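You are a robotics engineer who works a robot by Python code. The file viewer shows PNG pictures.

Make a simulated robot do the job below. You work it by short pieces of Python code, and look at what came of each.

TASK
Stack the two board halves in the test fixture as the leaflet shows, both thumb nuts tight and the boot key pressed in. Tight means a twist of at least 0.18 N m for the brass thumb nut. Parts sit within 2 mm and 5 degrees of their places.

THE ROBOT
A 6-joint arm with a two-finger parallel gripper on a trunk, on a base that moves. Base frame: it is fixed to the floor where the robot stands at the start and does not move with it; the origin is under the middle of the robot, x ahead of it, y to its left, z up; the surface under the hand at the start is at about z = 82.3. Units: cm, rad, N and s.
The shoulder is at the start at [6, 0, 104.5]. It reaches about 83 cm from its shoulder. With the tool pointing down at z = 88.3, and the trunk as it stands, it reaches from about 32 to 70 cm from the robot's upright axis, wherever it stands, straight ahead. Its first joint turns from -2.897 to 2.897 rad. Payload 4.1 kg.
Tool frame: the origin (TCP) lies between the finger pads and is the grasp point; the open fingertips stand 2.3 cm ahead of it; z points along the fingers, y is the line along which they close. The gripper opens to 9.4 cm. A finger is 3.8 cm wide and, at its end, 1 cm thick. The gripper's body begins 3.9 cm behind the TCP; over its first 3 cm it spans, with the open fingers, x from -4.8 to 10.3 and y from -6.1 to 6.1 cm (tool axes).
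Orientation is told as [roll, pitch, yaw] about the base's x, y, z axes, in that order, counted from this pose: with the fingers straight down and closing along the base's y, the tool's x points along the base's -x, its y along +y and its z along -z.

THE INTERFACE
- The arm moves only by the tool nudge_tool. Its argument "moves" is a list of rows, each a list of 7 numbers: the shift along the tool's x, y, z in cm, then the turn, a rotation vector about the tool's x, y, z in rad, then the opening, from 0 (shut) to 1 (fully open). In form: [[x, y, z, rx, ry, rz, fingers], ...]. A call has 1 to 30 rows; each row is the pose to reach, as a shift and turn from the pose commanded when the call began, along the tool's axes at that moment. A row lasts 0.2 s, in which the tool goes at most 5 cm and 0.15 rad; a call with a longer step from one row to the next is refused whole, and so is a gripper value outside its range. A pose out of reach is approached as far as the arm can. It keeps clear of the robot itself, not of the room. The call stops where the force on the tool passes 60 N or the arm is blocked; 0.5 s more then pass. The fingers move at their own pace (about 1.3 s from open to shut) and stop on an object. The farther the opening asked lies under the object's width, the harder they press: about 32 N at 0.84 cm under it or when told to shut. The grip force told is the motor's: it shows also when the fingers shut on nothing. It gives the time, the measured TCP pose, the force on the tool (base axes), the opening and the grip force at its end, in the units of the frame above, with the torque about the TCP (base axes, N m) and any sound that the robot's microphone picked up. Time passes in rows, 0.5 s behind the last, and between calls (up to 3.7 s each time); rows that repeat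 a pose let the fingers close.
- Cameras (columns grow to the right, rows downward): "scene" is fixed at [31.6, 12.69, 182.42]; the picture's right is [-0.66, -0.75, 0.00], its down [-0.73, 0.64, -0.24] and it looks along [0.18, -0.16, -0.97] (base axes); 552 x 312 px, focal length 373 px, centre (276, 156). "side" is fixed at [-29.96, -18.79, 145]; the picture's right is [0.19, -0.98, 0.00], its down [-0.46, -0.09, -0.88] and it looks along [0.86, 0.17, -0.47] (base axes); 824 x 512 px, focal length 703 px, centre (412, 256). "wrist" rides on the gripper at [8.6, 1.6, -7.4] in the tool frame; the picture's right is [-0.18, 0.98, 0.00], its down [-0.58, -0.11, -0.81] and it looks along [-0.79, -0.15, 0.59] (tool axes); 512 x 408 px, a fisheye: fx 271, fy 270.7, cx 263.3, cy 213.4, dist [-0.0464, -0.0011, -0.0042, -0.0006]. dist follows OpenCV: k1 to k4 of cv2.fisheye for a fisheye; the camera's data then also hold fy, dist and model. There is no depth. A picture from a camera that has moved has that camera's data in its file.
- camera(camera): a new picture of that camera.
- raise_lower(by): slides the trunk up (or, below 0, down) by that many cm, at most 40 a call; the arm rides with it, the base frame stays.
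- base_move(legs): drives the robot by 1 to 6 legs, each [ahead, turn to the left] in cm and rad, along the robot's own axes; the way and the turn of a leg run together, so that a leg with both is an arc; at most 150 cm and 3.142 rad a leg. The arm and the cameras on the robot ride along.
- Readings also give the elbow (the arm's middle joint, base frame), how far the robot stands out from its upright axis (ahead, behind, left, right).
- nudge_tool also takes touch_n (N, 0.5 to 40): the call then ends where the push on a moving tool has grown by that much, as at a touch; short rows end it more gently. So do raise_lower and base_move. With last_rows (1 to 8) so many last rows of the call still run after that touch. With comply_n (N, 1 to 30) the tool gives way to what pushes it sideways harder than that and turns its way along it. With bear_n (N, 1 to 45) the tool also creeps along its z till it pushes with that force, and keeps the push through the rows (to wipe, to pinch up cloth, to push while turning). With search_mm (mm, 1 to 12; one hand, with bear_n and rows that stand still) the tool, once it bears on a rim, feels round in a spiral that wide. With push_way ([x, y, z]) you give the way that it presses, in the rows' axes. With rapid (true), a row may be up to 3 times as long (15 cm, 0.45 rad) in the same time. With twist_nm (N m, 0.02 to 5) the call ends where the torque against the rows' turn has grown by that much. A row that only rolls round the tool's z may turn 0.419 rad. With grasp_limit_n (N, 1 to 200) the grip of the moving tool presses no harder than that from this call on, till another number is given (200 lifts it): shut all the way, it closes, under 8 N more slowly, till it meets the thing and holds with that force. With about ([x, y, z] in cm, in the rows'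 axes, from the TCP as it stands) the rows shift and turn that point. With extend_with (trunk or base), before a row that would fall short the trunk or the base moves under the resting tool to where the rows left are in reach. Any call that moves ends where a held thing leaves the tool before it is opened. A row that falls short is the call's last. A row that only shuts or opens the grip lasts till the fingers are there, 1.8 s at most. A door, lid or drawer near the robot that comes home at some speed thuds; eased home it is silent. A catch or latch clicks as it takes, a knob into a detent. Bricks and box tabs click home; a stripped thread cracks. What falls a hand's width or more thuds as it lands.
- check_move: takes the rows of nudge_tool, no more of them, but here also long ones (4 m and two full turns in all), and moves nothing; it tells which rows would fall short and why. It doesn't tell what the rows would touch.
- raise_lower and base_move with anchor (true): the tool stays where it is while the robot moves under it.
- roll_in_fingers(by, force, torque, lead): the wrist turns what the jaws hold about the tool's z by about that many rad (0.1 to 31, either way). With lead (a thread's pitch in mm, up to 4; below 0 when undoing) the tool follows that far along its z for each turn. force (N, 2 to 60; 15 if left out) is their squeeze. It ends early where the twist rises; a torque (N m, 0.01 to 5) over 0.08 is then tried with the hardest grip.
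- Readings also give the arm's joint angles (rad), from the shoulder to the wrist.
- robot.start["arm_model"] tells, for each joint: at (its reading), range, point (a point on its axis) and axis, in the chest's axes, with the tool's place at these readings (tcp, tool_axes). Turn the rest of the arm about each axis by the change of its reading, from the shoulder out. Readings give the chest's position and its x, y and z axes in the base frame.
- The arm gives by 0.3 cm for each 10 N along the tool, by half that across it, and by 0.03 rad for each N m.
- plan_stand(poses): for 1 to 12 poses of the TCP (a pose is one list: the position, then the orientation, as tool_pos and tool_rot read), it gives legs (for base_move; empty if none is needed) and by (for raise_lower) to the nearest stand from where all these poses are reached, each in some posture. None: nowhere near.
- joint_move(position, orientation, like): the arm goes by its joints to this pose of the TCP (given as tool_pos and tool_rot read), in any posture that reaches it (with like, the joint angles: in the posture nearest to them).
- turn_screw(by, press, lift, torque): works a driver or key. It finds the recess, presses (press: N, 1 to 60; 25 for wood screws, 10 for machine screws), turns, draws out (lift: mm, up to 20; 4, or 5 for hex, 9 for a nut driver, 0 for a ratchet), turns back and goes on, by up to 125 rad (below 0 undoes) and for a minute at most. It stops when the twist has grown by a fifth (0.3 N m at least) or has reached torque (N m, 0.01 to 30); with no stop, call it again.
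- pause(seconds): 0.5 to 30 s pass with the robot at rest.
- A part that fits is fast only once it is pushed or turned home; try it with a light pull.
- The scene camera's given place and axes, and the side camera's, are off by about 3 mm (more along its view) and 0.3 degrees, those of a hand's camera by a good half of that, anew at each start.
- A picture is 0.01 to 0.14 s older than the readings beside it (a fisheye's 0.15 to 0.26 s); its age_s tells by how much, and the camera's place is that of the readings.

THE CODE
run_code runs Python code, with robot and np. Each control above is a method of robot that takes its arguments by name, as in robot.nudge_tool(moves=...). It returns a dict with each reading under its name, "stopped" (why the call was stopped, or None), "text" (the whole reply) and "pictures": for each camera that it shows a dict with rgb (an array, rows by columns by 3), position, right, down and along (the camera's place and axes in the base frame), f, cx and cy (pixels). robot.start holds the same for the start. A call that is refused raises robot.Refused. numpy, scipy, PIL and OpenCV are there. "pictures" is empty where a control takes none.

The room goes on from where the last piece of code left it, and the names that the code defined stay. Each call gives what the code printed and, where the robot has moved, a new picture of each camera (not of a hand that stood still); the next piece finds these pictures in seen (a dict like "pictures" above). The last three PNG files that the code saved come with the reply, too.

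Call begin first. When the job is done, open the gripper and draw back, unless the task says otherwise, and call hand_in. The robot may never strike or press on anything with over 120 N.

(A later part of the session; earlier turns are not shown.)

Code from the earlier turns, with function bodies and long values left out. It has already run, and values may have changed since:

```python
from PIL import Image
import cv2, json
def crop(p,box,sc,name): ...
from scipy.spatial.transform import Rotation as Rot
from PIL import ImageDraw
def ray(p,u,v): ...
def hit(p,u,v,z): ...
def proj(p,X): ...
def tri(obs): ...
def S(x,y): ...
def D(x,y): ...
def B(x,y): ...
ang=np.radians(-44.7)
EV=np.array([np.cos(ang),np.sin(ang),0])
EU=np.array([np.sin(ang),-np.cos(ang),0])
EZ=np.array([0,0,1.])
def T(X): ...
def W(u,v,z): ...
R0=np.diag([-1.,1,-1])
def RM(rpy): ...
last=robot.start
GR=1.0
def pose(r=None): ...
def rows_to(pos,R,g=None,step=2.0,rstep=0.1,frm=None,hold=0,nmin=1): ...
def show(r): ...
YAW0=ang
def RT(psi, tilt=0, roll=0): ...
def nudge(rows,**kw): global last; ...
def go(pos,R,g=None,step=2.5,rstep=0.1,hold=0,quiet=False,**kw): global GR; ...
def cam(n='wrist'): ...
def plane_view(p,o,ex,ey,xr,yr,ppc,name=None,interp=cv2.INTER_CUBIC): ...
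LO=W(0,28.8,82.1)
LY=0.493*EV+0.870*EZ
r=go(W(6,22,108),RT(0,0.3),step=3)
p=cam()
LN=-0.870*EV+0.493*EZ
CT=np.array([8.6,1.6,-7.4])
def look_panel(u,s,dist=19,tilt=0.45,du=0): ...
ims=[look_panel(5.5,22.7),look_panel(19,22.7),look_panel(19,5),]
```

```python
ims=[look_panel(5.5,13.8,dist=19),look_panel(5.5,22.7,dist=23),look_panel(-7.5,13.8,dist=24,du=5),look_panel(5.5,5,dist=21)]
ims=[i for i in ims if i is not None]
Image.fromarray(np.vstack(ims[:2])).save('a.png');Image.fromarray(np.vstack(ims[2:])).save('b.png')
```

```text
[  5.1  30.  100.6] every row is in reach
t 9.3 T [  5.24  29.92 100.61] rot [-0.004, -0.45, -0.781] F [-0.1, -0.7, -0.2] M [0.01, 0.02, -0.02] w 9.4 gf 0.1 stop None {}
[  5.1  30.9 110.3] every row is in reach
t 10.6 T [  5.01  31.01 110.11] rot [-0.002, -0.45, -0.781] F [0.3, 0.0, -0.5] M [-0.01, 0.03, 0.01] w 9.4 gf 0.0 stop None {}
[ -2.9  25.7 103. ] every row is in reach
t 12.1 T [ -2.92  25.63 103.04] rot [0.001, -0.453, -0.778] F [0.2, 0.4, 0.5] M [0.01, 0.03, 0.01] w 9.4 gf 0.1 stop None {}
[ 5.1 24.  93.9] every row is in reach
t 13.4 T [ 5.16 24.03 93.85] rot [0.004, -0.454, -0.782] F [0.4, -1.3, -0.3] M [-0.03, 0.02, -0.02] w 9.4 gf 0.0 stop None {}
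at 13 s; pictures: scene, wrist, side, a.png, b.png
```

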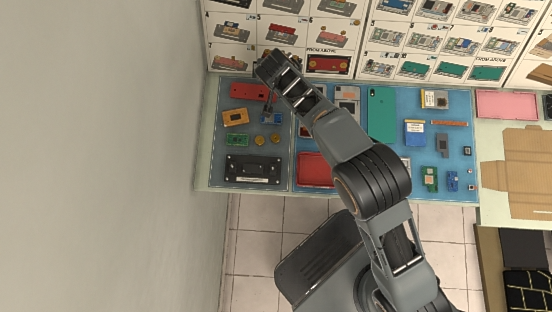

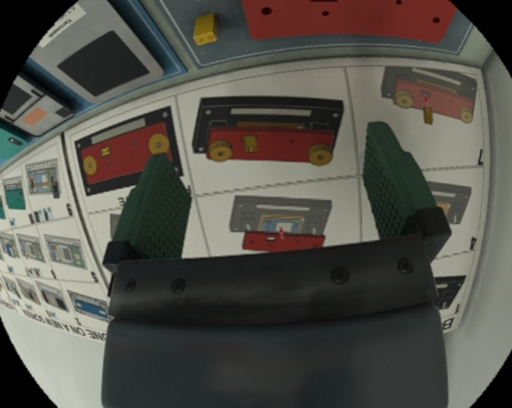

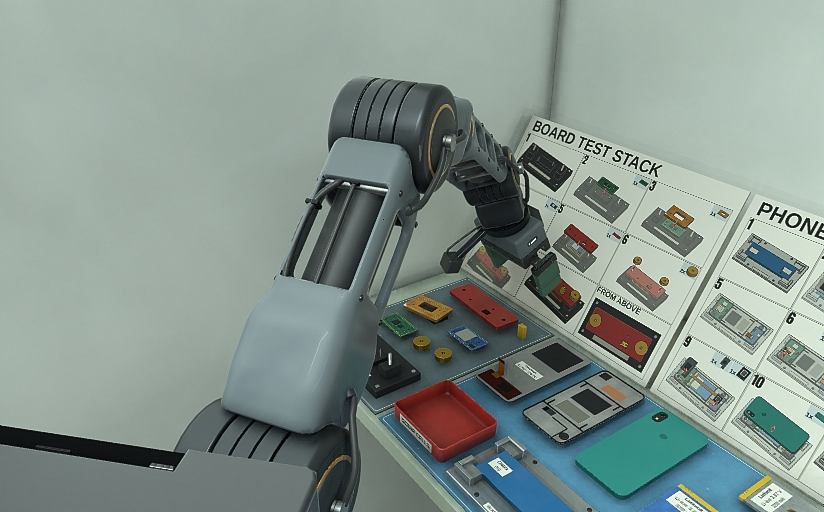

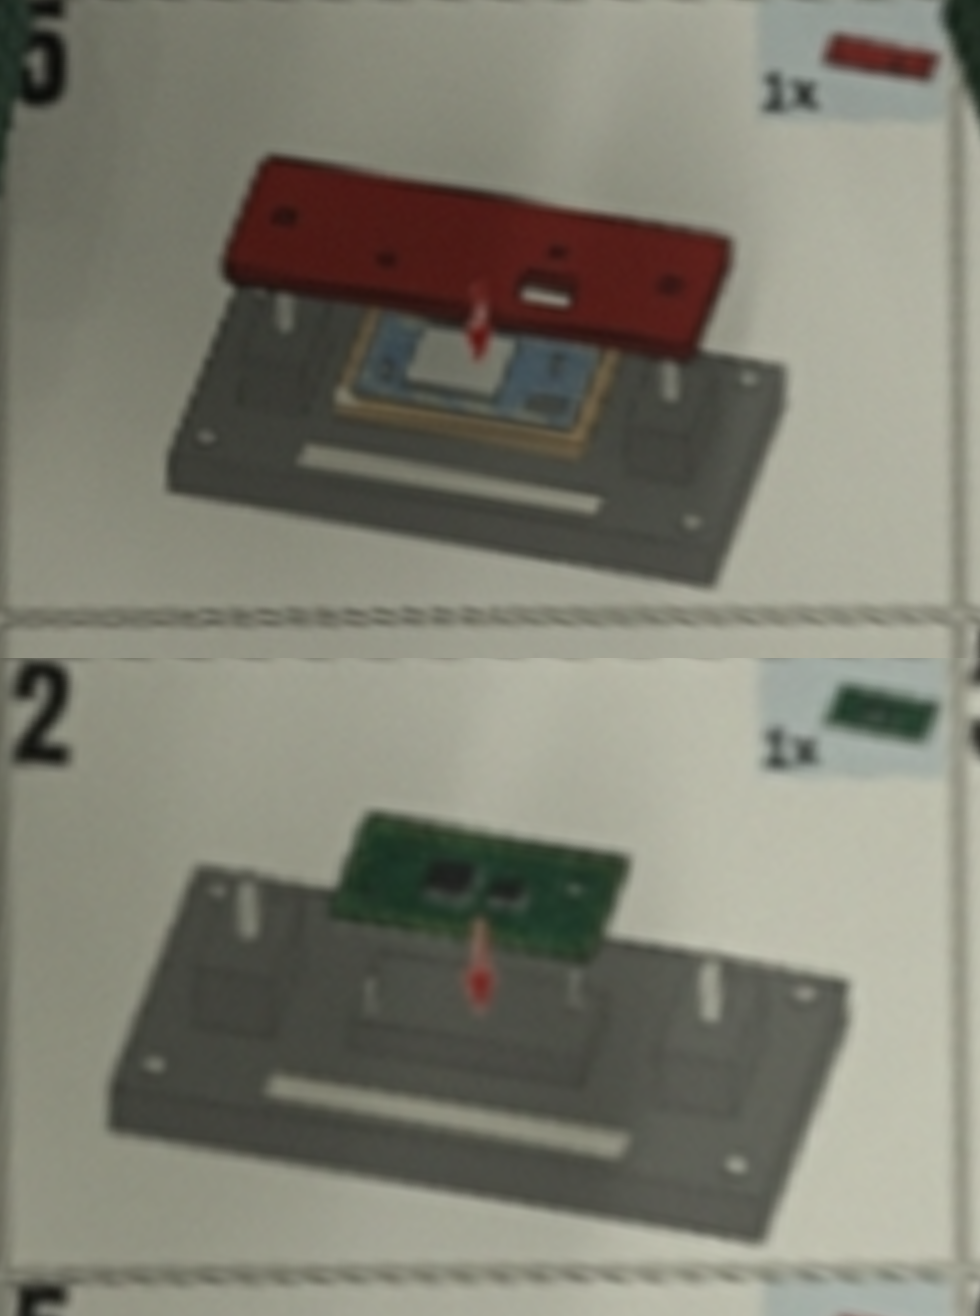

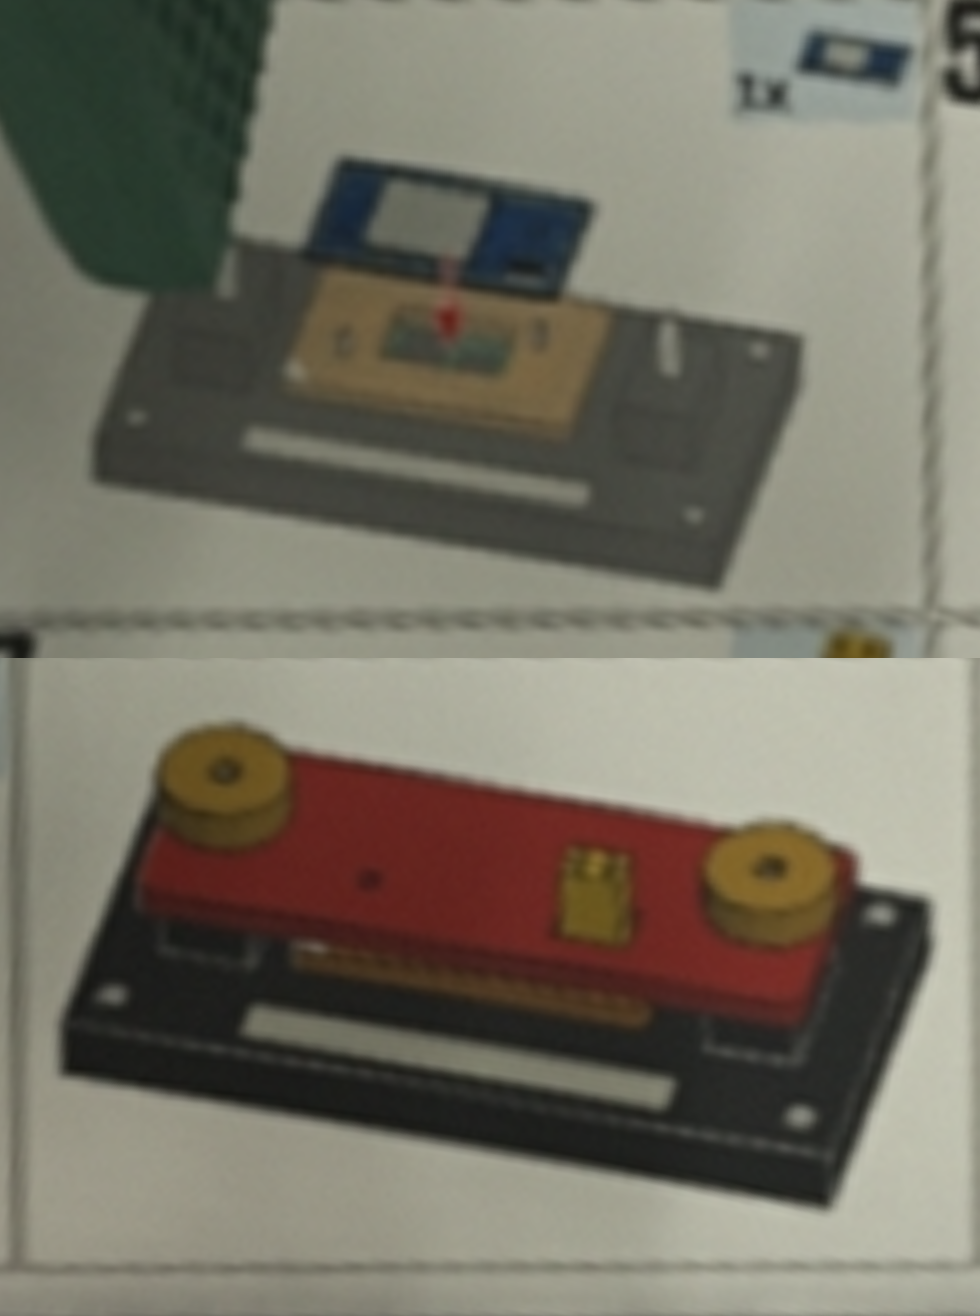

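```python
DB=[]
def snap(tag=''):
    p=cam(); p=dict(p); p['tp']=np.array(last['tool_pos']); p['tR']=RM(last['tool_rot']); p['tag']=tag; DB.append(p); return p
def top(p,z,ur,vr,ppc=60,name=None):
    return plane_view(p,W(0,0,z),EU,EV,ur,vr,ppc,name)
def big(p,name,box=None,sc=2.5):
    crop(p,box or (0,0,512,280),sc,name)
go(W(5,14,98),RT(0.3))
go(W(0,0,92),RT(np.pi/2),hold=2)
r=robot.camera(camera='wrist'); print({k:v for k,v in r.items() if k!='pictures'})
p=snap('fix90'); print({k:v for k,v in p.items() if k!='rgb'})
big(p,'a.png'); top(p,83.9,(-9,9),(-5,11),60,'b.png');
```

```text
t 15.1 T [ 4.9  14.04 98.1 ] rot [0.0, 0.005, -0.48] F [-0.1, -0.7, -0.7] M [0.02, 0.0, 0.0] w 9.4 gf 0.1 stop None {}
t 18.1 T [2.000e-02 1.300e-01 9.195e+01] rot [0.0, 0.004, 0.788] F [-0.1, 0.1, 0.2] M [-0.02, 0.0, -0.01] w 9.4 gf 0.0 stop None {}
{'stopped': None, 'text': 'taken', 'taken': ''}
{'position': array([44.02, -1.18, 99.41]), 'right': array([-5.670e-01,  8.237e-01,  2.000e-04]), 'down': array([0.4898, 0.3369, 0.8041]), 'along': array([ 0.6623,  0.456 , -0.5945]), 'f': 271.0, 'cx': 263.3, 'cy': 213.4, 'fy': 270.7, 'dist': array([-0.0464, -0.0011, -0.0042, -0.0006]), 'model': 'fisheye', 'age_s': 0.174, 'tp': array([51.38,  3.69, 91.95]), 'tR': array([[-7.05258971e-01, -7.08944162e-01, -2.82105093e-03],
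       [-7.08938490e-01,  7.05264614e-01, -2.83576909e-03],
       [ 3.99998933e-03,  2.16840434e-19, -9.99992000e-01]]), 'tag': 'fix90'}
at 18 s; pictures: scene, wrist, side, a.png, b.png
```

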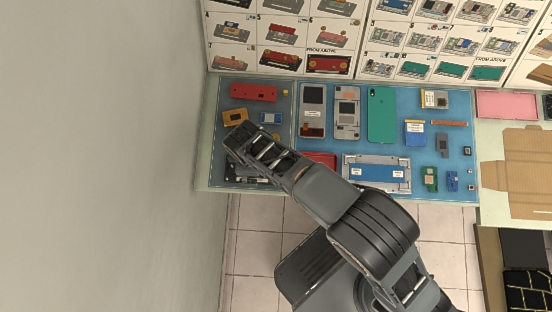

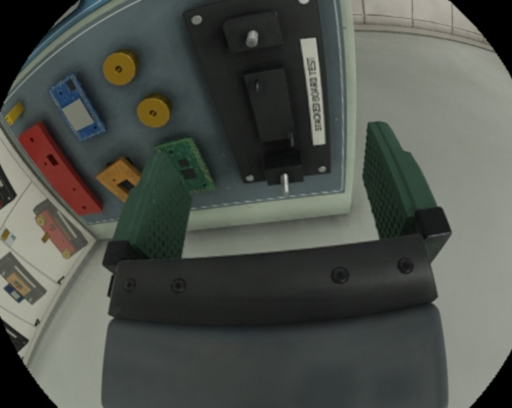

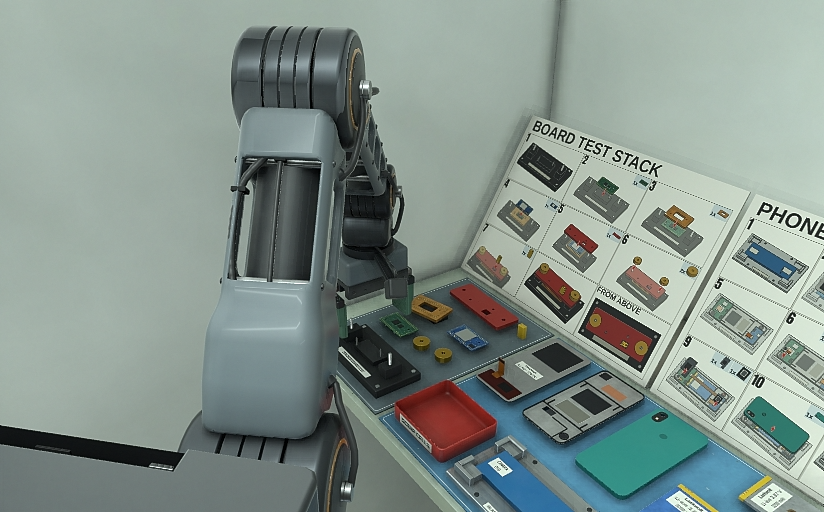

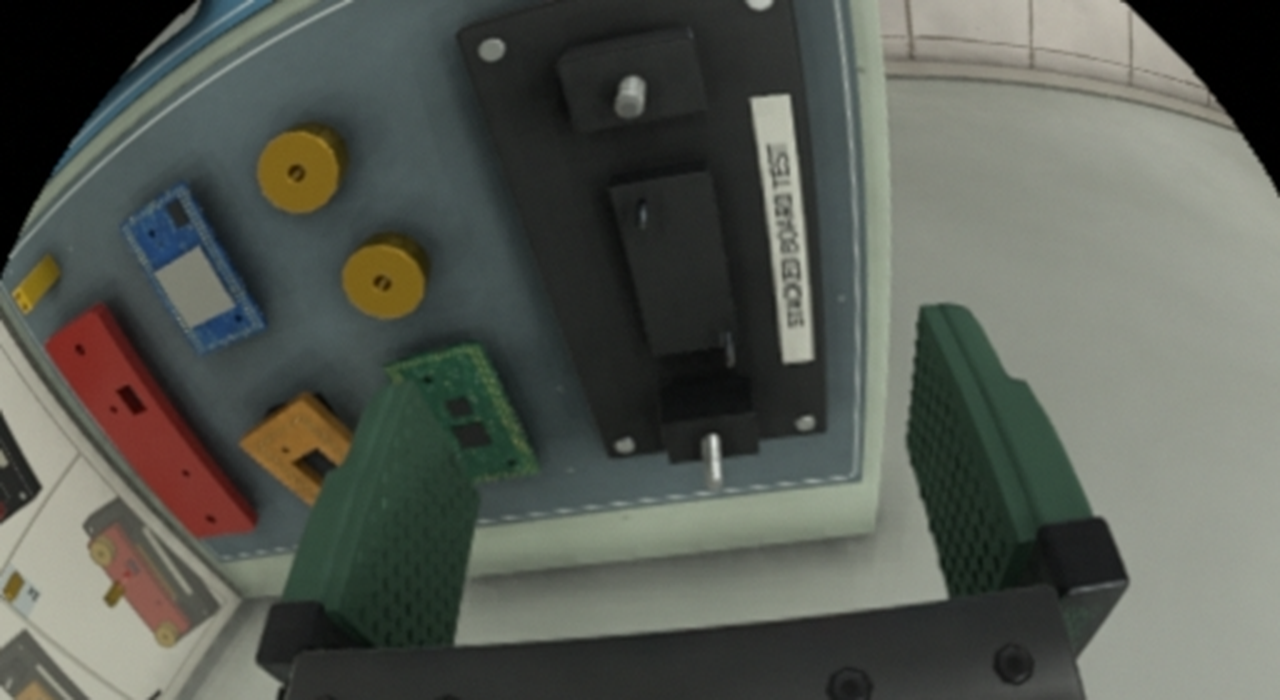

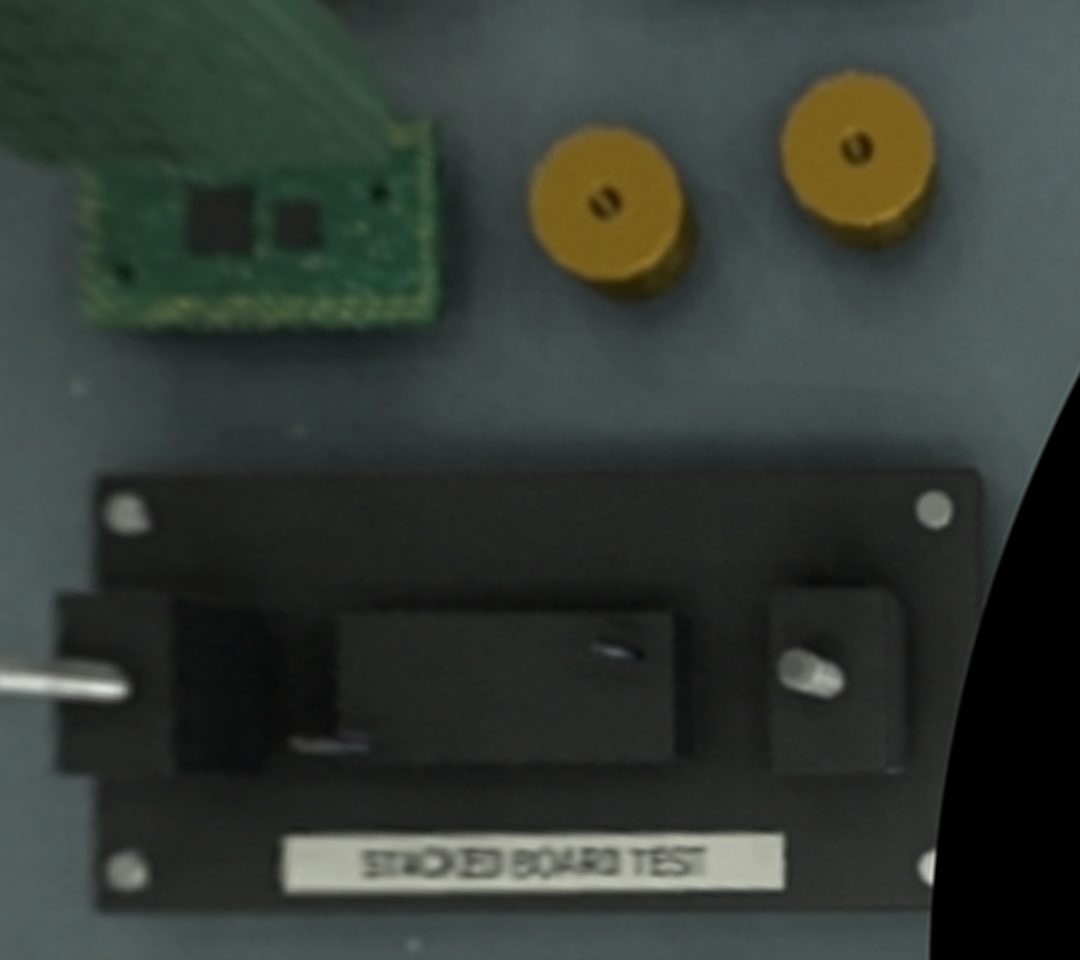

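```python
views=[(0,0,92,2.3,0),(0,-1,92,3.0,0),(2,3,96,2.6,0),(3,5,92,np.pi/2,0),(-3,7,90.5,np.pi/2,0),(0,2,92,0.8,0),(0,2,92,0,0),(3,3,92,-0.7,0),(0,8,96,0,0),(-2,11,91,0,0),(3,13,91,0.8,0),(2,15,91,np.pi/2,0),(-3,14,91,np.pi/2,0),(0,20,92,np.pi/2,0),(3,21,91,0,0),(0,8,99,np.pi/2,0)]
for u,v,z,psi,t in views:
    go(W(u,v,z),RT(psi,t),hold=2,quiet=True,rstep=0.12); 
    if last['stopped']: show(last); break
    snap(str((u,v,z,round(psi,2))))
    print(len(DB)-1,T(last['tool_pos']).round(2),last['tool_rot'])
def sheet(ims,cols,name):
    h,w=ims[0].shape[:2]; rows=(len(ims)+cols-1)//cols
    S_=np.zeros((rows*h,cols*w,3),np.uint8)
    for i,m in enumerate(ims): S_[i//cols*h:(i//cols+1)*h,i%cols*w:(i%cols+1)*w]=m
    Image.fromarray(S_).save(name)
sheet([np.asarray(p['rgb'])[:270] for p in DB],3,'a.png')
```

```text
1 [-0.11 -0.11 91.97] [-0.002, -0.004, 1.518]
2 [ 9.00e-02 -1.03e+00  9.21e+01] [-0.002, -0.003, 2.223]
3 [ 1.94  2.87 95.91] [-0.001, 0.003, 1.821]
4 [ 2.96  5.11 92.03] [0.0, 0.007, 0.789]
5 [-2.76  7.01 90.41] [0.001, -0.005, 0.789]
6 [-5.000e-02  2.020e+00  9.214e+01] [0.0, 0.003, 0.022]
7 [-7.000e-02  1.930e+00  9.195e+01] [0.002, -0.006, -0.783]
8 [ 3.    3.07 91.95] [0.001, 0.003, -1.48]
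9 [-4.000e-02  8.050e+00  9.615e+01] [-0.002, 0.007, -0.775]
10 [-1.88 11.08 91.03] [-0.002, -0.003, -0.782]
11 [ 2.88 12.95 90.97] [0.001, -0.006, 0.021]
12 [ 2.06 14.95 90.91] [-0.001, 0.001, 0.789]
13 [-3.05 13.87 91.08] [-0.001, 0.003, 0.789]
14 [ 0.14 20.26 91.89] [-0.001, 0.001, 0.789]
15 [ 2.83 21.04 91.01] [-0.002, 0.001, -0.775]
16 [-1.000e-02  8.000e+00  9.901e+01] [0.001, -0.001, 0.793]
at 48 s; pictures: scene, wrist, side, a.png
```

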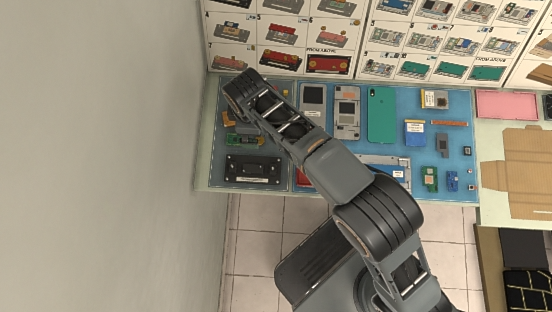

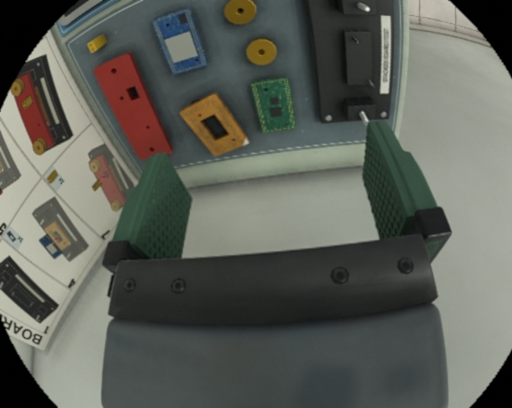

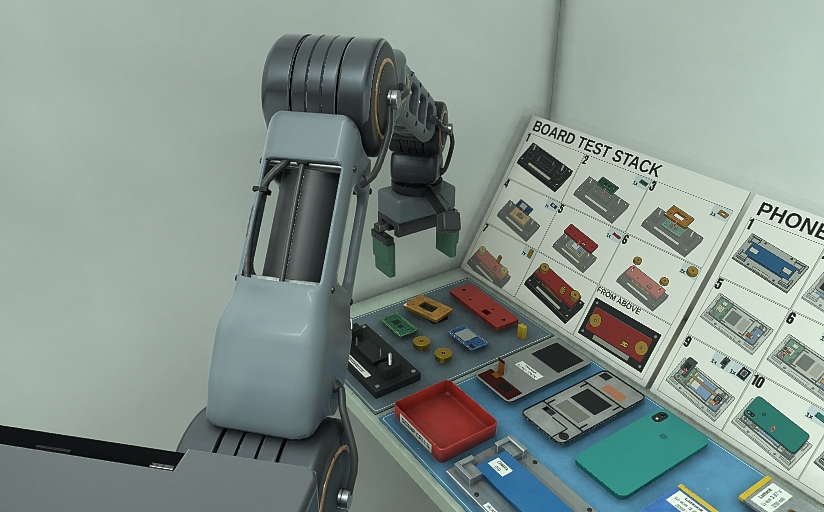

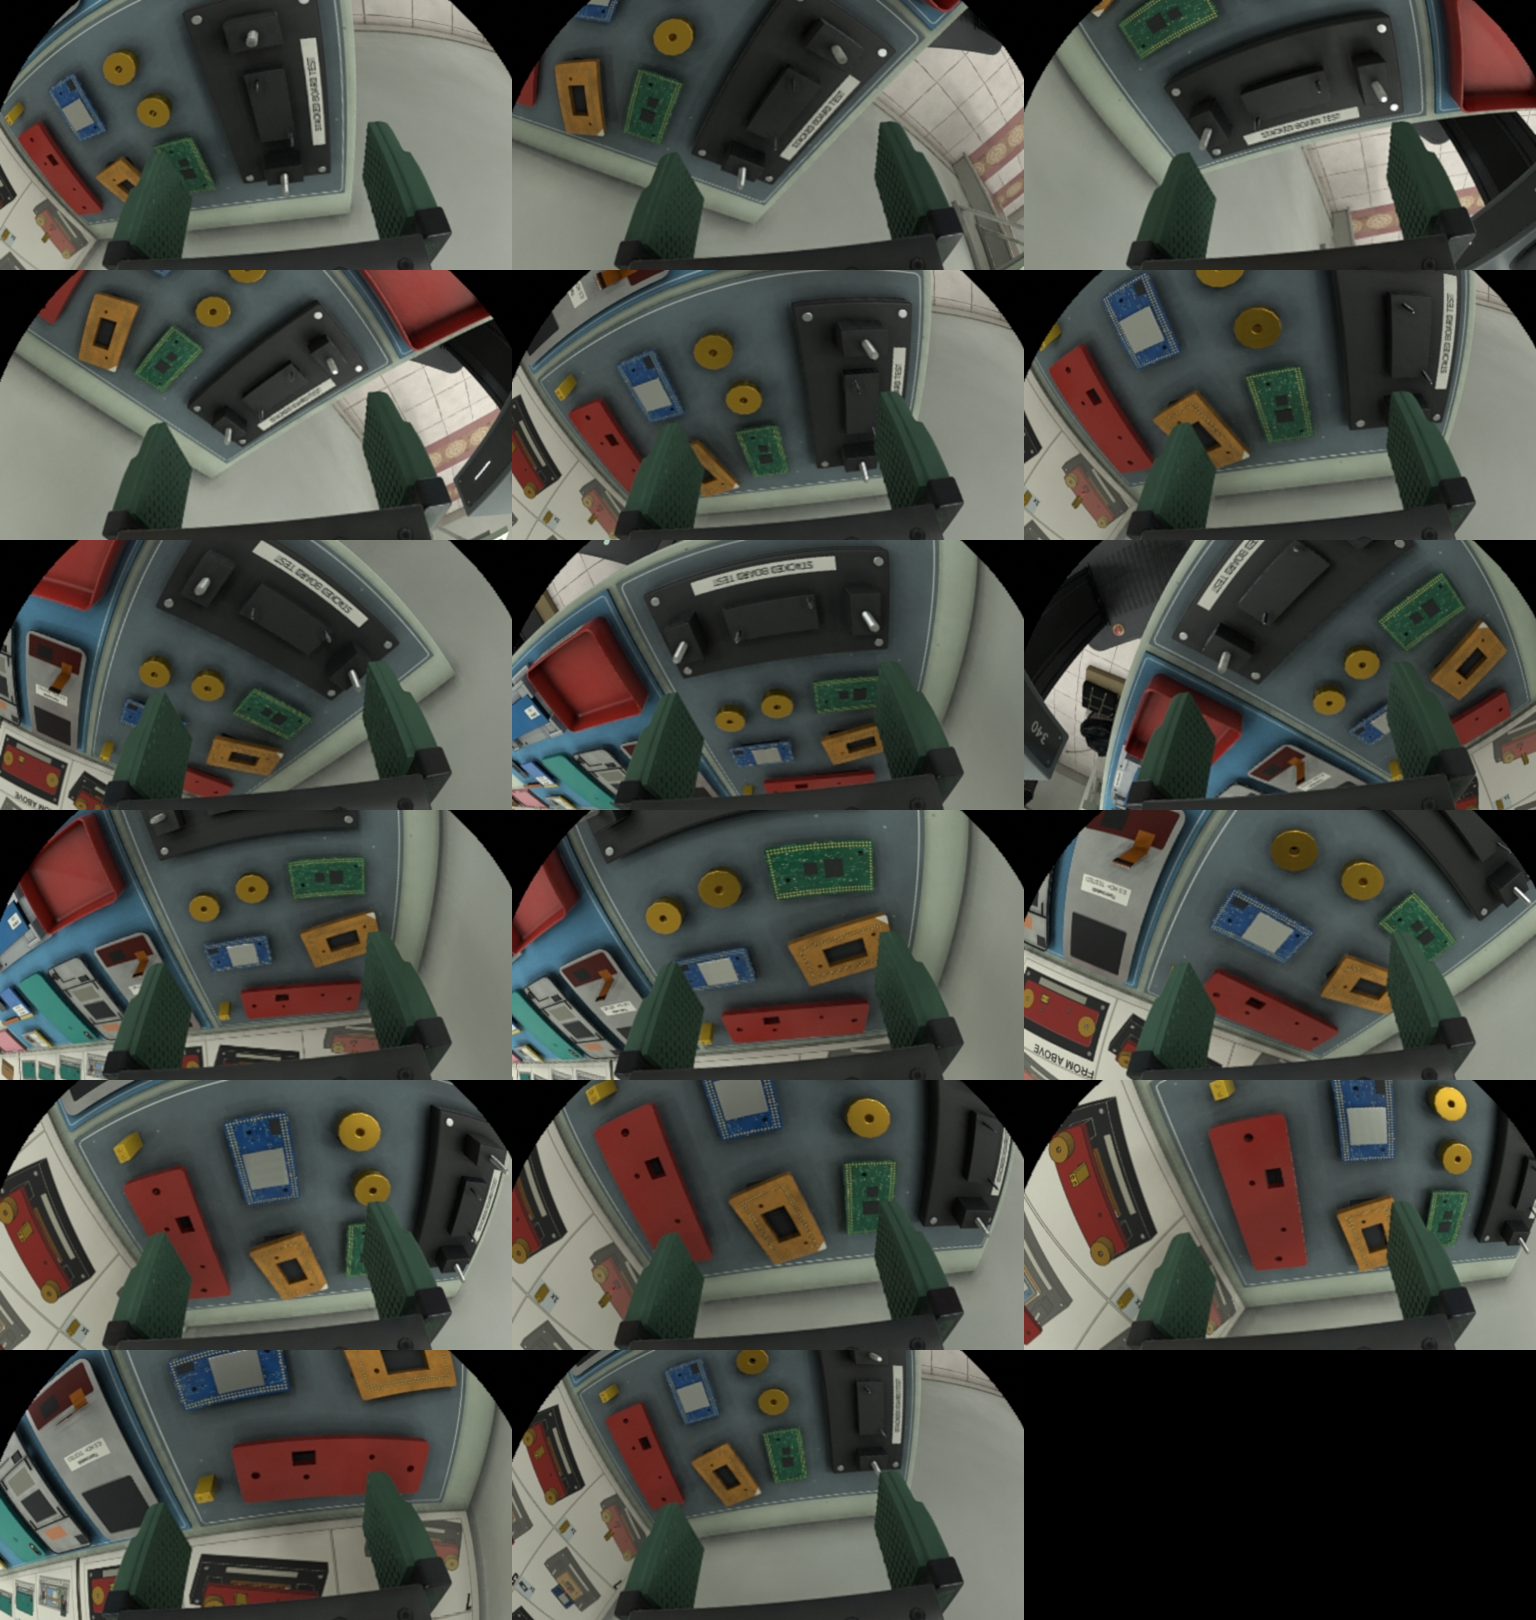

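```python
def gridtop(p,z,ur,vr,ppc):
    im=Image.fromarray(top(p,z,ur,vr,ppc)); d=ImageDraw.Draw(im)
    for u in range(int(np.ceil(ur[0])),int(ur[1])+1):
        x=(u-ur[0])*ppc; d.line([x,0,x,8],fill='yellow'); d.text((x+2,8),str(u),fill='yellow')
    for v in range(int(np.ceil(vr[0])),int(vr[1])+1):
        y=(vr[1]-v)*ppc; d.line([0,y,8,y],fill='yellow'); d.text((10,y-5),str(v),fill='yellow')
    return np.array(im)
Image.fromarray(gridtop(DB[16],83.6,(-11,10),(-5,27),45)).save('a.png')
sheet([gridtop(DB[10],83.3,(-9,-1),(5.5,11),100),gridtop(DB[13],83.7,(-10,-2),(12,17.5),100),gridtop(DB[12],83.3,(0,8),(12.5,18),100),gridtop(DB[12],84.4,(3,11),(20,25.5),100)],2,'b.png')
```

```text
at 48 s; pictures: a.png, b.png
```

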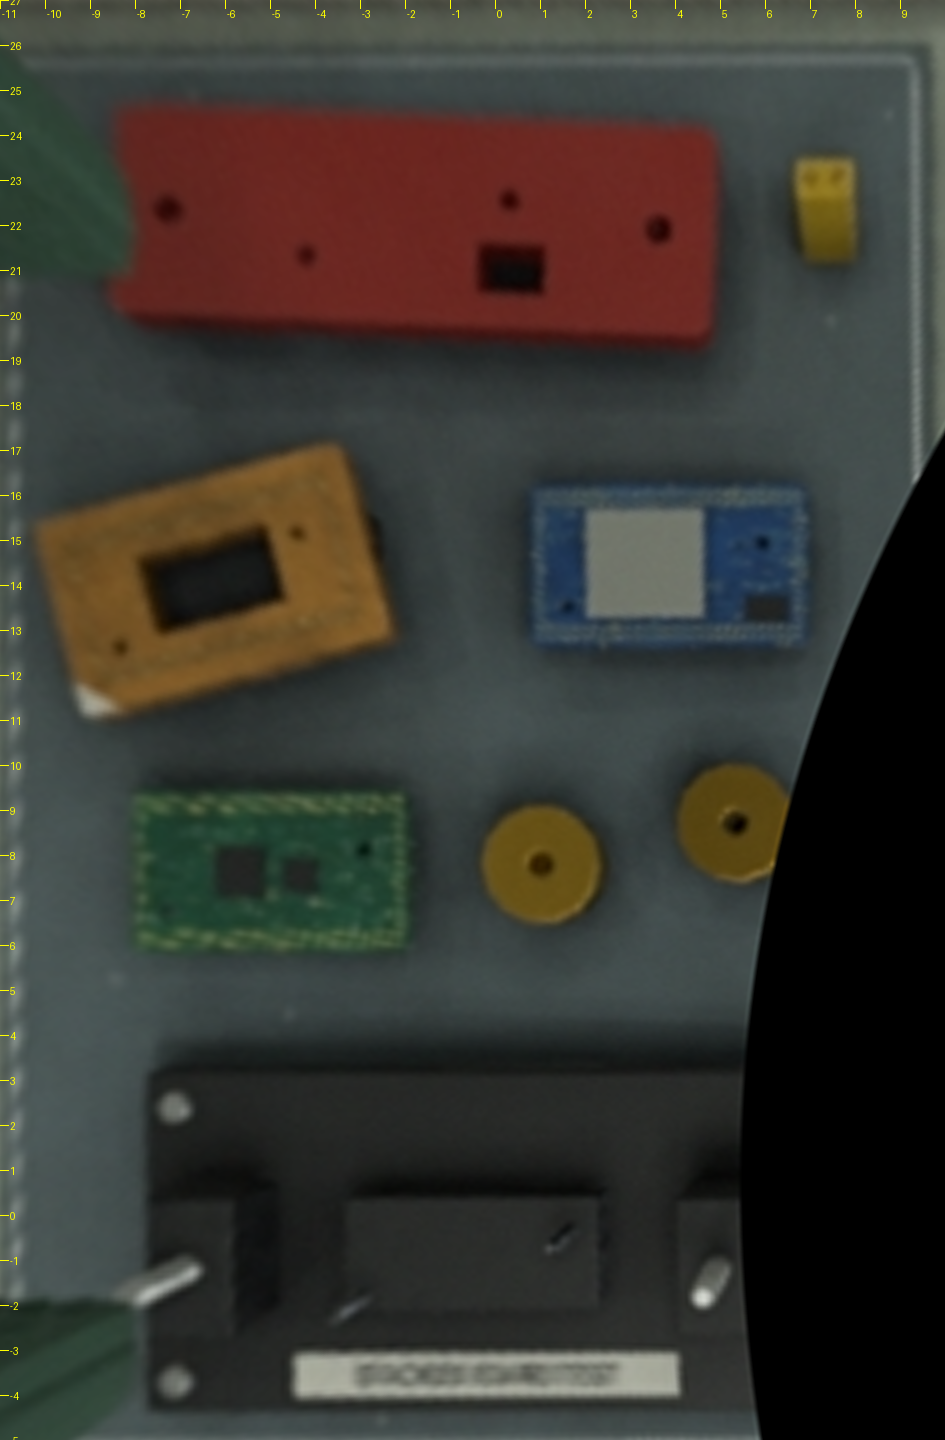

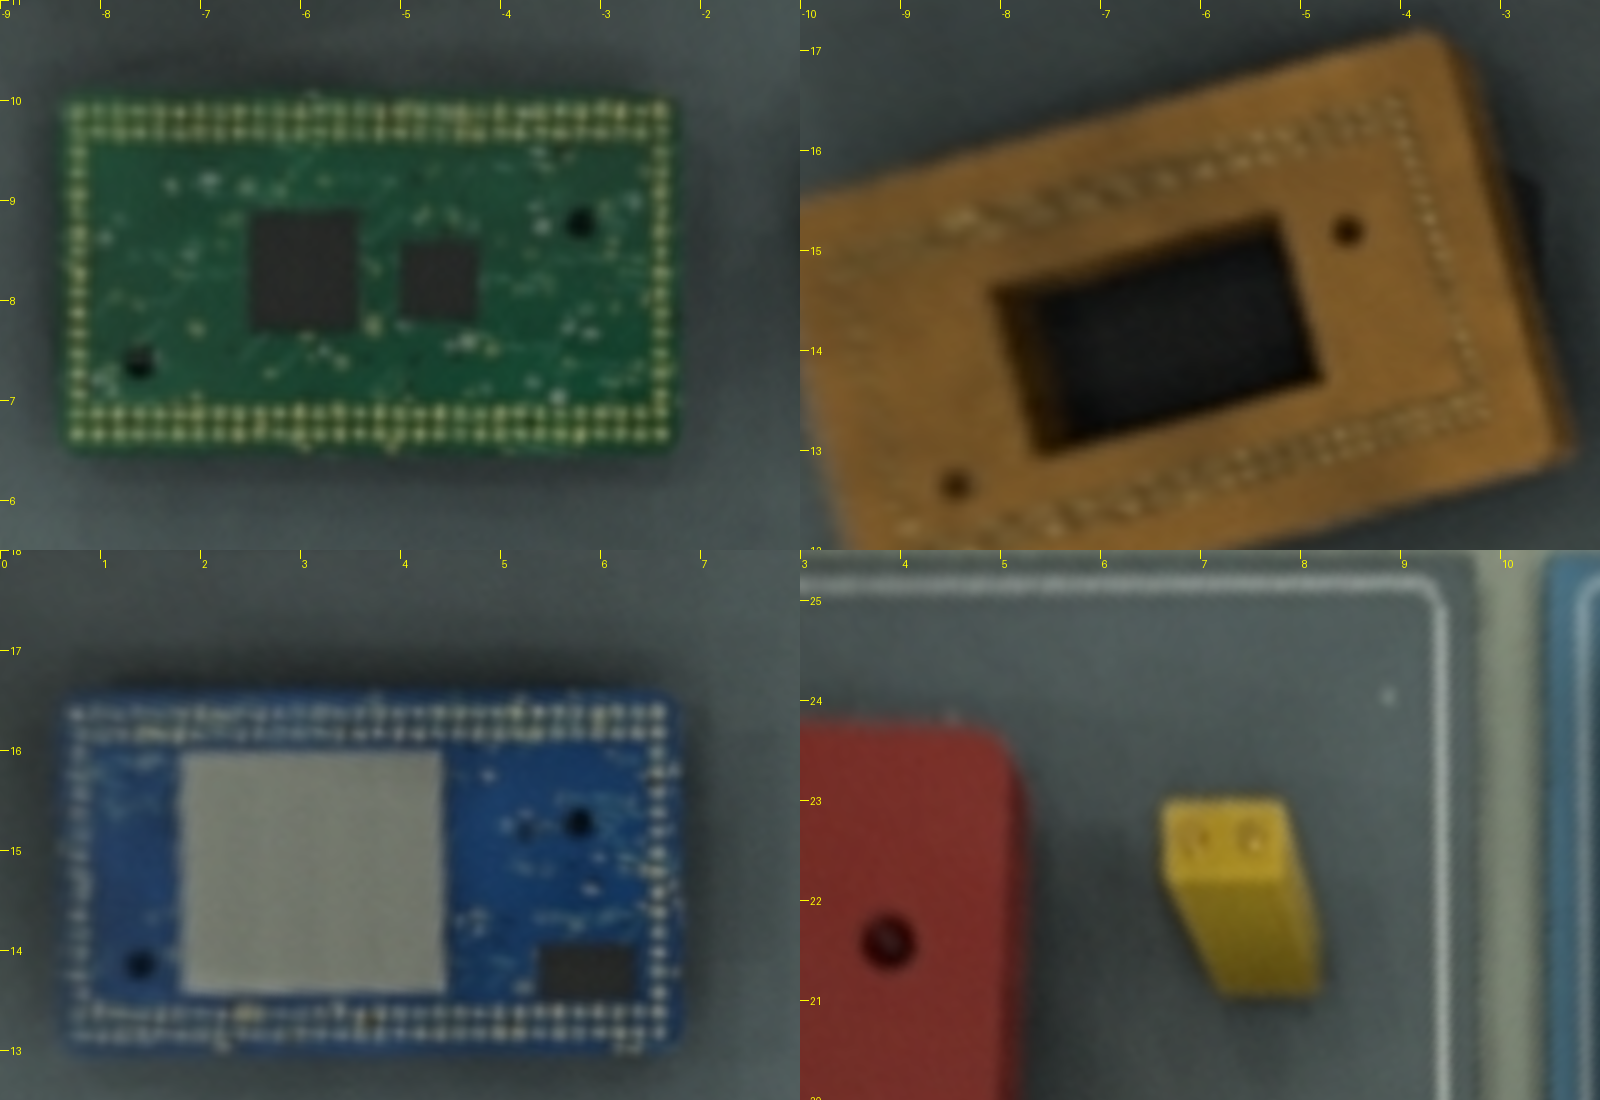

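```python
from scipy.optimize import least_squares
from scipy import ndimage as ndi
# nominal mount
Ms=[];Cs=[]
for p in DB:
    Rc=np.stack([p['right'],p['down'],p['along']],1); Ms.append(p['tR'].T@Rc); Cs.append(p['tR'].T@(p['position']-p['tp']))
M0=Rot.from_matrix(np.array(Ms)).mean().as_matrix(); C0=np.mean(Cs,0); print(M0.round(4),C0,np.std(Cs,0),np.std(Ms,0).max())
mask=np.zeros((408,512),np.uint8); cv2.circle(mask,(263,213),272,1,-1)
cv2.fillPoly(mask,[np.array([(148,152),(168,150),(196,195),(188,255),(378,236),(360,180),(363,118),(390,118),(416,152),(452,210),(452,408),(100,408),(100,240)])],0)
mask[:3]=0;mask[:,:3]=0;mask[:,-3:]=0
def okpix(uv):
    u,v=np.round(uv).astype(int)
    return 0<=u<512 and 0<=v<408 and mask[v,u]>0
def blob(p,X,kind,rad,search=0.45,ppc=60,chk=True):
    t=T(X); h=search+rad*2.2
    if chk:
        for a in np.arange(0,6.28,0.785):
            if not okpix(proj(p,X+(rad+0.15)*(np.cos(a)*EU+np.sin(a)*EV))): return None
    im=top(p,t[2],(t[0]-h,t[0]+h),(t[1]-h,t[1]+h),ppc).astype(float)
    g=im.mean(2) if kind=='bright' else im.max(2)
    if kind=='dark': g=-g
    s=rad*ppc*0.7
    L=ndi.gaussian_filter(g,s)-ndi.gaussian_filter(g,s*1.8)
    yy,xx=np.mgrid[:g.shape[0],:g.shape[1]]; c=h*ppc
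    L2=np.where(np.hypot(xx-c,yy-c)<search*ppc,L,-1e9); j,i=np.unravel_index(L2.argmax(),L2.shape)
    if np.hypot(i-c,j-c)>search*ppc-1.5: return None
    x,y=float(i),float(j)
    rr=np.hypot(xx-x,yy-y); bg=np.median(g[(rr>rad*ppc*1.5)&(rr<rad*ppc*2.1)]); pk=np.percentile(g[rr<rad*ppc*0.8],50)
    if pk-bg<4: return None
    for _ in range(4):
        rr=np.hypot(xx-x,yy-y); w=np.clip((g-bg)/(pk-bg)-0.3,0,0.4)*(rr<rad*ppc*1.6)
        x=(w*xx).sum()/w.sum(); y=(w*yy).sum()/w.sum()
    Xn=W(t[0]-h+x/ppc,t[1]+h-y/ppc,t[2])
    return proj(p,Xn),pk-bg
FE={'s1':([6.6,-3.6,83.7],'bright',.3),'s2':([6.55,2.5,83.7],'bright',.3),'s3':([-7.0,2.45,83.7],'bright',.3),'s4':([-7.0,-3.6,83.7],'bright',.3),
'g1':([-7.6,7.15,83.15],'dark',.14),'g2':([-3.15,8.55,83.15],'dark',.14),'b1':([1.35,13.85,83.15],'dark',.14),'b2':([5.75,15.25,83.15],'dark',.14),
'o1':([-8.45,12.65,83.65],'dark',.14),'o2':([-4.5,15.2,83.65],'dark',.14),'r1':([-7.2,22.35,83.65],'dark',.26),'r2':([3.65,21.9,83.65],'dark',.26),'r3':([-4.2,21.35,83.65],'dark',.16),'r4':([0.3,22.55,83.65],'dark',.16)}
PT={k:W(*v[0]) for k,v in FE.items()}
def camof(p,m,e=np.zeros(6)):
    Rc=np.stack([p['right'],p['down'],p['along']],1); Rt=Rc@M0.T; tp=np.array(p['position'])-Rt@C0
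    Rt=Rot.from_rotvec(e[3:]).as_matrix()@Rt; tp=tp+e[:3]
    Rn=Rt@Rot.from_rotvec(m[3:]).as_matrix()@M0
    q=dict(p); q['position']=tp+Rt@(C0+m[:3]); q['right'],q['down'],q['along']=Rn.T; q['Rt']=Rt;q['tpos']=tp
    return q
def BA(obs,PT,nv,sp=0.02,sr=0.001,spx=0.3,m0=np.zeros(6)):
    ks=list(PT); 
    byv={}
    for i,k,uv in obs: byv.setdefault(i,[]).append((ks.index(k),uv))
    byv={i:(np.array([a for a,_ in l]),np.array([b for _,b in l])) for i,l in byv.items()}
    x0=np.r_[m0,np.zeros(6*nv),np.concatenate([PT[k] for k in ks])]
    def res(x):
        m=x[:6];E=x[6:6+6*nv].reshape(nv,6);X=x[6+6*nv:].reshape(-1,3)
        r=[((proj(camof(DB[i],m,E[i]),X[idx])-uv)/spx).ravel() for i,(idx,uv) in byv.items()]
        return np.concatenate(r+[(E/np.r_[[sp]*3,[sr]*3]).ravel(),m/np.r_[[.2]*3,[.004]*3],(X.ravel()-x0[6+6*nv:])/3])
    s=least_squares(res,x0,loss='soft_l1',x_scale='jac',f_scale=1.5)
    x=s.x; cov=np.linalg.inv(s.jac.T@s.jac); sdv=np.sqrt(np.diag(cov))
    m=x[:6];E=x[6:6+6*nv].reshape(nv,6);X=dict(zip(ks,x[6+6*nv:].reshape(-1,3)))
    rs=[(i,k,proj(camof(DB[i],m,E[i]),X[k])-uv) for i,k,uv in obs]
    return m,E,X,rs,sdv
MM=np.zeros(6);EE=np.zeros((len(DB),6))
for it,se in enumerate([0.55,0.3]):
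    obs=[]
    for i,p in enumerate(DB):
        q=camof(p,MM,EE[i])
        for k,(t,kind,rad) in FE.items():
            if np.linalg.norm(PT[k]-q['position'])>24: continue
            b=blob(q,PT[k],kind,rad,se)
            if b: obs.append((i,k,b[0]))
    MM,EE,PT,rs,sdv=BA(obs,PT,len(DB),m0=MM)
    e=np.array([np.linalg.norm(r[2]) for r in rs]); print(len(obs),np.median(e),[(i,k,r.round(1)) for i,k,r in rs if np.linalg.norm(r)>1])
    print(MM.round(4),sdv[:6].round(4))
for k in PT: print(k,T(PT[k]).round(3))
print(EE.std(0))
```

```text
[[-1.837e-01 -5.813e-01 -7.927e-01]
 [ 9.830e-01 -1.093e-01 -1.476e-01]
 [-9.000e-04 -8.063e-01  5.914e-01]] [ 8.65101131  1.63447166 -7.45767372] [0.08882403 0.10768035 0.07745988] 0.0012480170395350733
81 0.20568786803977626 [(1, 'o1', array([1.6, 0.2])), (3, 'o2', array([-1.5, -0.1])), (5, 'o1', array([ 2.3, -0.5])), (8, 'o1', array([0.5, 3.9]))]
[ 0.2686 -0.1655  0.0383  0.0021 -0.0004 -0.001 ] [0.0299 0.0296 0.1958 0.0014 0.0017 0.0012]
93 0.18339296704452684 [(3, 'o2', array([-1.1, -0.2]))]
[ 0.3104 -0.1599  0.0326  0.003  -0.0022 -0.0004] [0.0274 0.0271 0.1951 0.0013 0.0014 0.0013]
s1 [ 6.847 -3.22  83.698]
s2 [ 6.806  2.821 83.734]
s3 [-6.849  2.735 83.775]
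s4 [-6.831 -3.299 83.735]
g1 [-7.336  7.021 83.302]
g2 [-2.915  8.453 83.294]
b1 [ 1.622 13.939 83.295]
b2 [ 6.03  15.372 83.303]
o1 [-8.021 12.888 83.788]
o2 [-4.218 15.424 83.68 ]
r1 [-7.104 22.555 83.719]
r2 [ 3.803 22.087 83.776]
r3 [-3.994 21.523 83.753]
r4 [ 0.503 22.743 83.774]
[0.06468385 0.03123682 0.02663234 0.00049675 0.00074236 0.00069446]
at 48 s; pictures: none, as the robot has not moved
```

```python
np.set_printoptions(suppress=True,linewidth=160)
MM,EE,PT,rs,sdv=BA(obs,PT,len(DB),sp=0.08,sr=0.002,m0=MM)
print(MM.round(4),sdv[:6].round(4))
for i,p in enumerate(DB):
    q0=camof(p,np.zeros(6)); q=camof(p,MM,EE[i])
    print(i,p['tag'],sum(o[0]==i for o in obs),'campose-read',(q0['tpos']-p['tp']).round(2),Rot.from_matrix(q0['Rt']@p['tR'].T).as_rotvec().round(4),'fit-campose',EE[i][:3].round(2),EE[i][3:].round(4),'fit-read',(q['tpos']-p['tp']).round(2))
for k in PT: print(k,T(PT[k]).round(3))
for j in range(3):
    r=robot.pause(seconds=0.5); p=cam(); print(r['tool_pos'],r['tool_rot'],r['joint angles'],r['chest position'],r['robot x, y, heading'],camof(p,np.zeros(6))['tpos'].round(2))
print(last['tool_pos'],last['tool_rot'])
```

```text
[ 0.3009 -0.1647  0.0041  0.0022 -0.002   0.0004] [0.0428 0.0427 0.194  0.0017 0.0016 0.0026]
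0 fix90 5 campose-read [-0.12  0.09 -0.03] [ 0.0001 -0.0001 -0.0004] fit-campose [ 0.04 -0.03  0.06] [-0.0005 -0.0006 -0.    ] fit-read [-0.08  0.05  0.03]
1 (0, 0, 92, 2.3) 7 campose-read [ 0.02 -0.12  0.08] [-0.0002 -0.0006  0.0015] fit-campose [-0.04  0.03 -0.07] [0.0003 0.0006 0.0002] fit-read [-0.02 -0.09  0.01]
2 (0, -1, 92, 3.0) 5 campose-read [ 0.01  0.04 -0.07] [-0.0006  0.001   0.0011] fit-campose [ 0.07 -0.02  0.01] [ 0.0001 -0.     -0.0014] fit-read [ 0.08  0.02 -0.06]
3 (2, 3, 96, 2.6) 4 campose-read [0.02 0.02 0.01] [0.     0.0013 0.0013] fit-campose [ 0.06 -0.1   0.11] [-0.0008 -0.0009 -0.0001] fit-read [ 0.08 -0.08  0.12]
4 (3, 5, 92, 1.57) 5 campose-read [ 0.13 -0.15 -0.03] [ 0.0023 -0.0014  0.0001] fit-campose [-0.15  0.02 -0.01] [-0.      0.001  -0.0004] fit-read [-0.02 -0.13 -0.03]
5 (-3, 7, 90.5, 1.57) 9 campose-read [0.11 0.05 0.02] [-0.0005  0.0023 -0.001 ] fit-campose [-0.02  0.05  0.  ] [0.0003 0.0008 0.0002] fit-read [0.1  0.09 0.03]
6 (0, 2, 92, 0.8) 5 campose-read [-0.13  0.09 -0.07] [-0.0005 -0.0011  0.0012] fit-campose [ 0.19 -0.04  0.05] [ 0.0003 -0.001  -0.0018] fit-read [ 0.06  0.06 -0.02]
7 (0, 2, 92, 0) 5 campose-read [ 0.11 -0.04  0.01] [ 0.001   0.0008 -0.0005] fit-campose [-0.09  0.03 -0.  ] [-0.0006 -0.0003  0.003 ] fit-read [ 0.02 -0.01  0.01]
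8 (3, 3, 92, -0.7) 4 campose-read [-0.02  0.01 -0.03] [-0.0002  0.0025  0.001 ] fit-campose [-0.03 -0.01  0.04] [-0.      0.0001 -0.    ] fit-read [-0.05 -0.    0.01]
9 (0, 8, 96, 0) 4 campose-read [ 0.05 -0.05 -0.04] [-0.0029 -0.0012 -0.0006] fit-campose [0.02 0.04 0.  ] [ 0.0004 -0.0002 -0.0003] fit-read [ 0.07 -0.01 -0.04]
10 (-2, 11, 91, 0) 5 campose-read [ 0.05  0.17 -0.12] [-0.0019 -0.0013 -0.0008] fit-campose [-0.06 -0.03  0.02] [-0.0003  0.0011  0.004 ] fit-read [-0.02  0.14 -0.1 ]
11 (3, 13, 91, 0.8) 7 campose-read [-0.03 -0.03 -0.02] [-0.0006  0.0014  0.0009] fit-campose [ 0.03  0.03 -0.06] [ 0.0003 -0.0005 -0.0003] fit-read [-0.    0.   -0.07]
12 (2, 15, 91, 1.57) 6 campose-read [ 0.17 -0.14 -0.09] [-0.0005  0.0016 -0.0003] fit-campose [-0.07  0.09  0.06] [ 0.0002 -0.0005  0.0009] fit-read [ 0.1  -0.05 -0.03]
13 (-3, 14, 91, 1.57) 8 campose-read [0.13 0.01 0.03] [-0.0002  0.0009 -0.002 ] fit-campose [ 0.06 -0.03 -0.12] [-0.0005 -0.0002 -0.0007] fit-read [ 0.18 -0.02 -0.09]
14 (0, 20, 92, 1.57) 8 campose-read [0.07 0.14 0.14] [-0.0007  0.0008 -0.0019] fit-campose [ 0.    0.02 -0.08] [-0.0002 -0.0003  0.    ] fit-read [0.07 0.15 0.06]
15 (3, 21, 91, 0) 6 campose-read [-0.04  0.06  0.06] [0.0014 0.0019 0.0011] fit-campose [ 0.01 -0.04 -0.05] [-0.0001 -0.0005 -0.0012] fit-read [-0.02  0.02  0.01]
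16 (0, 8, 99, 1.57) 0 campose-read [-0.2   0.03  0.15] [ 0.0009 -0.0004 -0.0006] fit-campose [-0.  0. -0.] [-0.  0.  0.] fit-read [-0.2   0.03  0.15]
s1 [ 6.846 -3.224 83.747]
s2 [ 6.81   2.818 83.785]
s3 [-6.862  2.753 83.787]
s4 [-6.839 -3.287 83.762]
g1 [-7.328  7.035 83.334]
g2 [-2.912  8.467 83.319]
b1 [ 1.626 13.934 83.327]
b2 [ 6.024 15.361 83.327]
o1 [-8.041 12.911 83.769]
o2 [-4.201 15.426 83.711]
r1 [-7.044 22.527 83.77 ]
r2 [ 3.807 22.055 83.813]
r3 [-3.956 21.494 83.8  ]
r4 [ 0.521 22.708 83.808]
[56.99, -1.81, 99.02] [0.002, -0.002, 0.792] [0.035, 0.552, 0.0, 1.503, 0.003, 1.087, -0.827] [-0.07, -0.1, 104.35] [-0.16, 0.01, 0.001] [56.79 -1.78 99.17]
[56.99, -1.82, 99.02] [0.002, -0.002, 0.792] [0.035, 0.552, 0.0, 1.503, 0.003, 1.087, -0.827] [-0.07, -0.1, 104.35] [-0.16, 0.01, 0.001] [56.79 -1.78 99.16]
[56.99, -1.81, 99.02] [0.002, -0.002, 0.792] [0.035, 0.552, 0.0, 1.503, 0.003, 1.087, -0.827] [-0.07, -0.1, 104.35] [-0.16, 0.01, 0.001] [56.79 -1.78 99.16]
[56.99, -1.82, 99.01] [0.001, -0.001, 0.793]
at 50 s; pictures: scene, wrist, side
```

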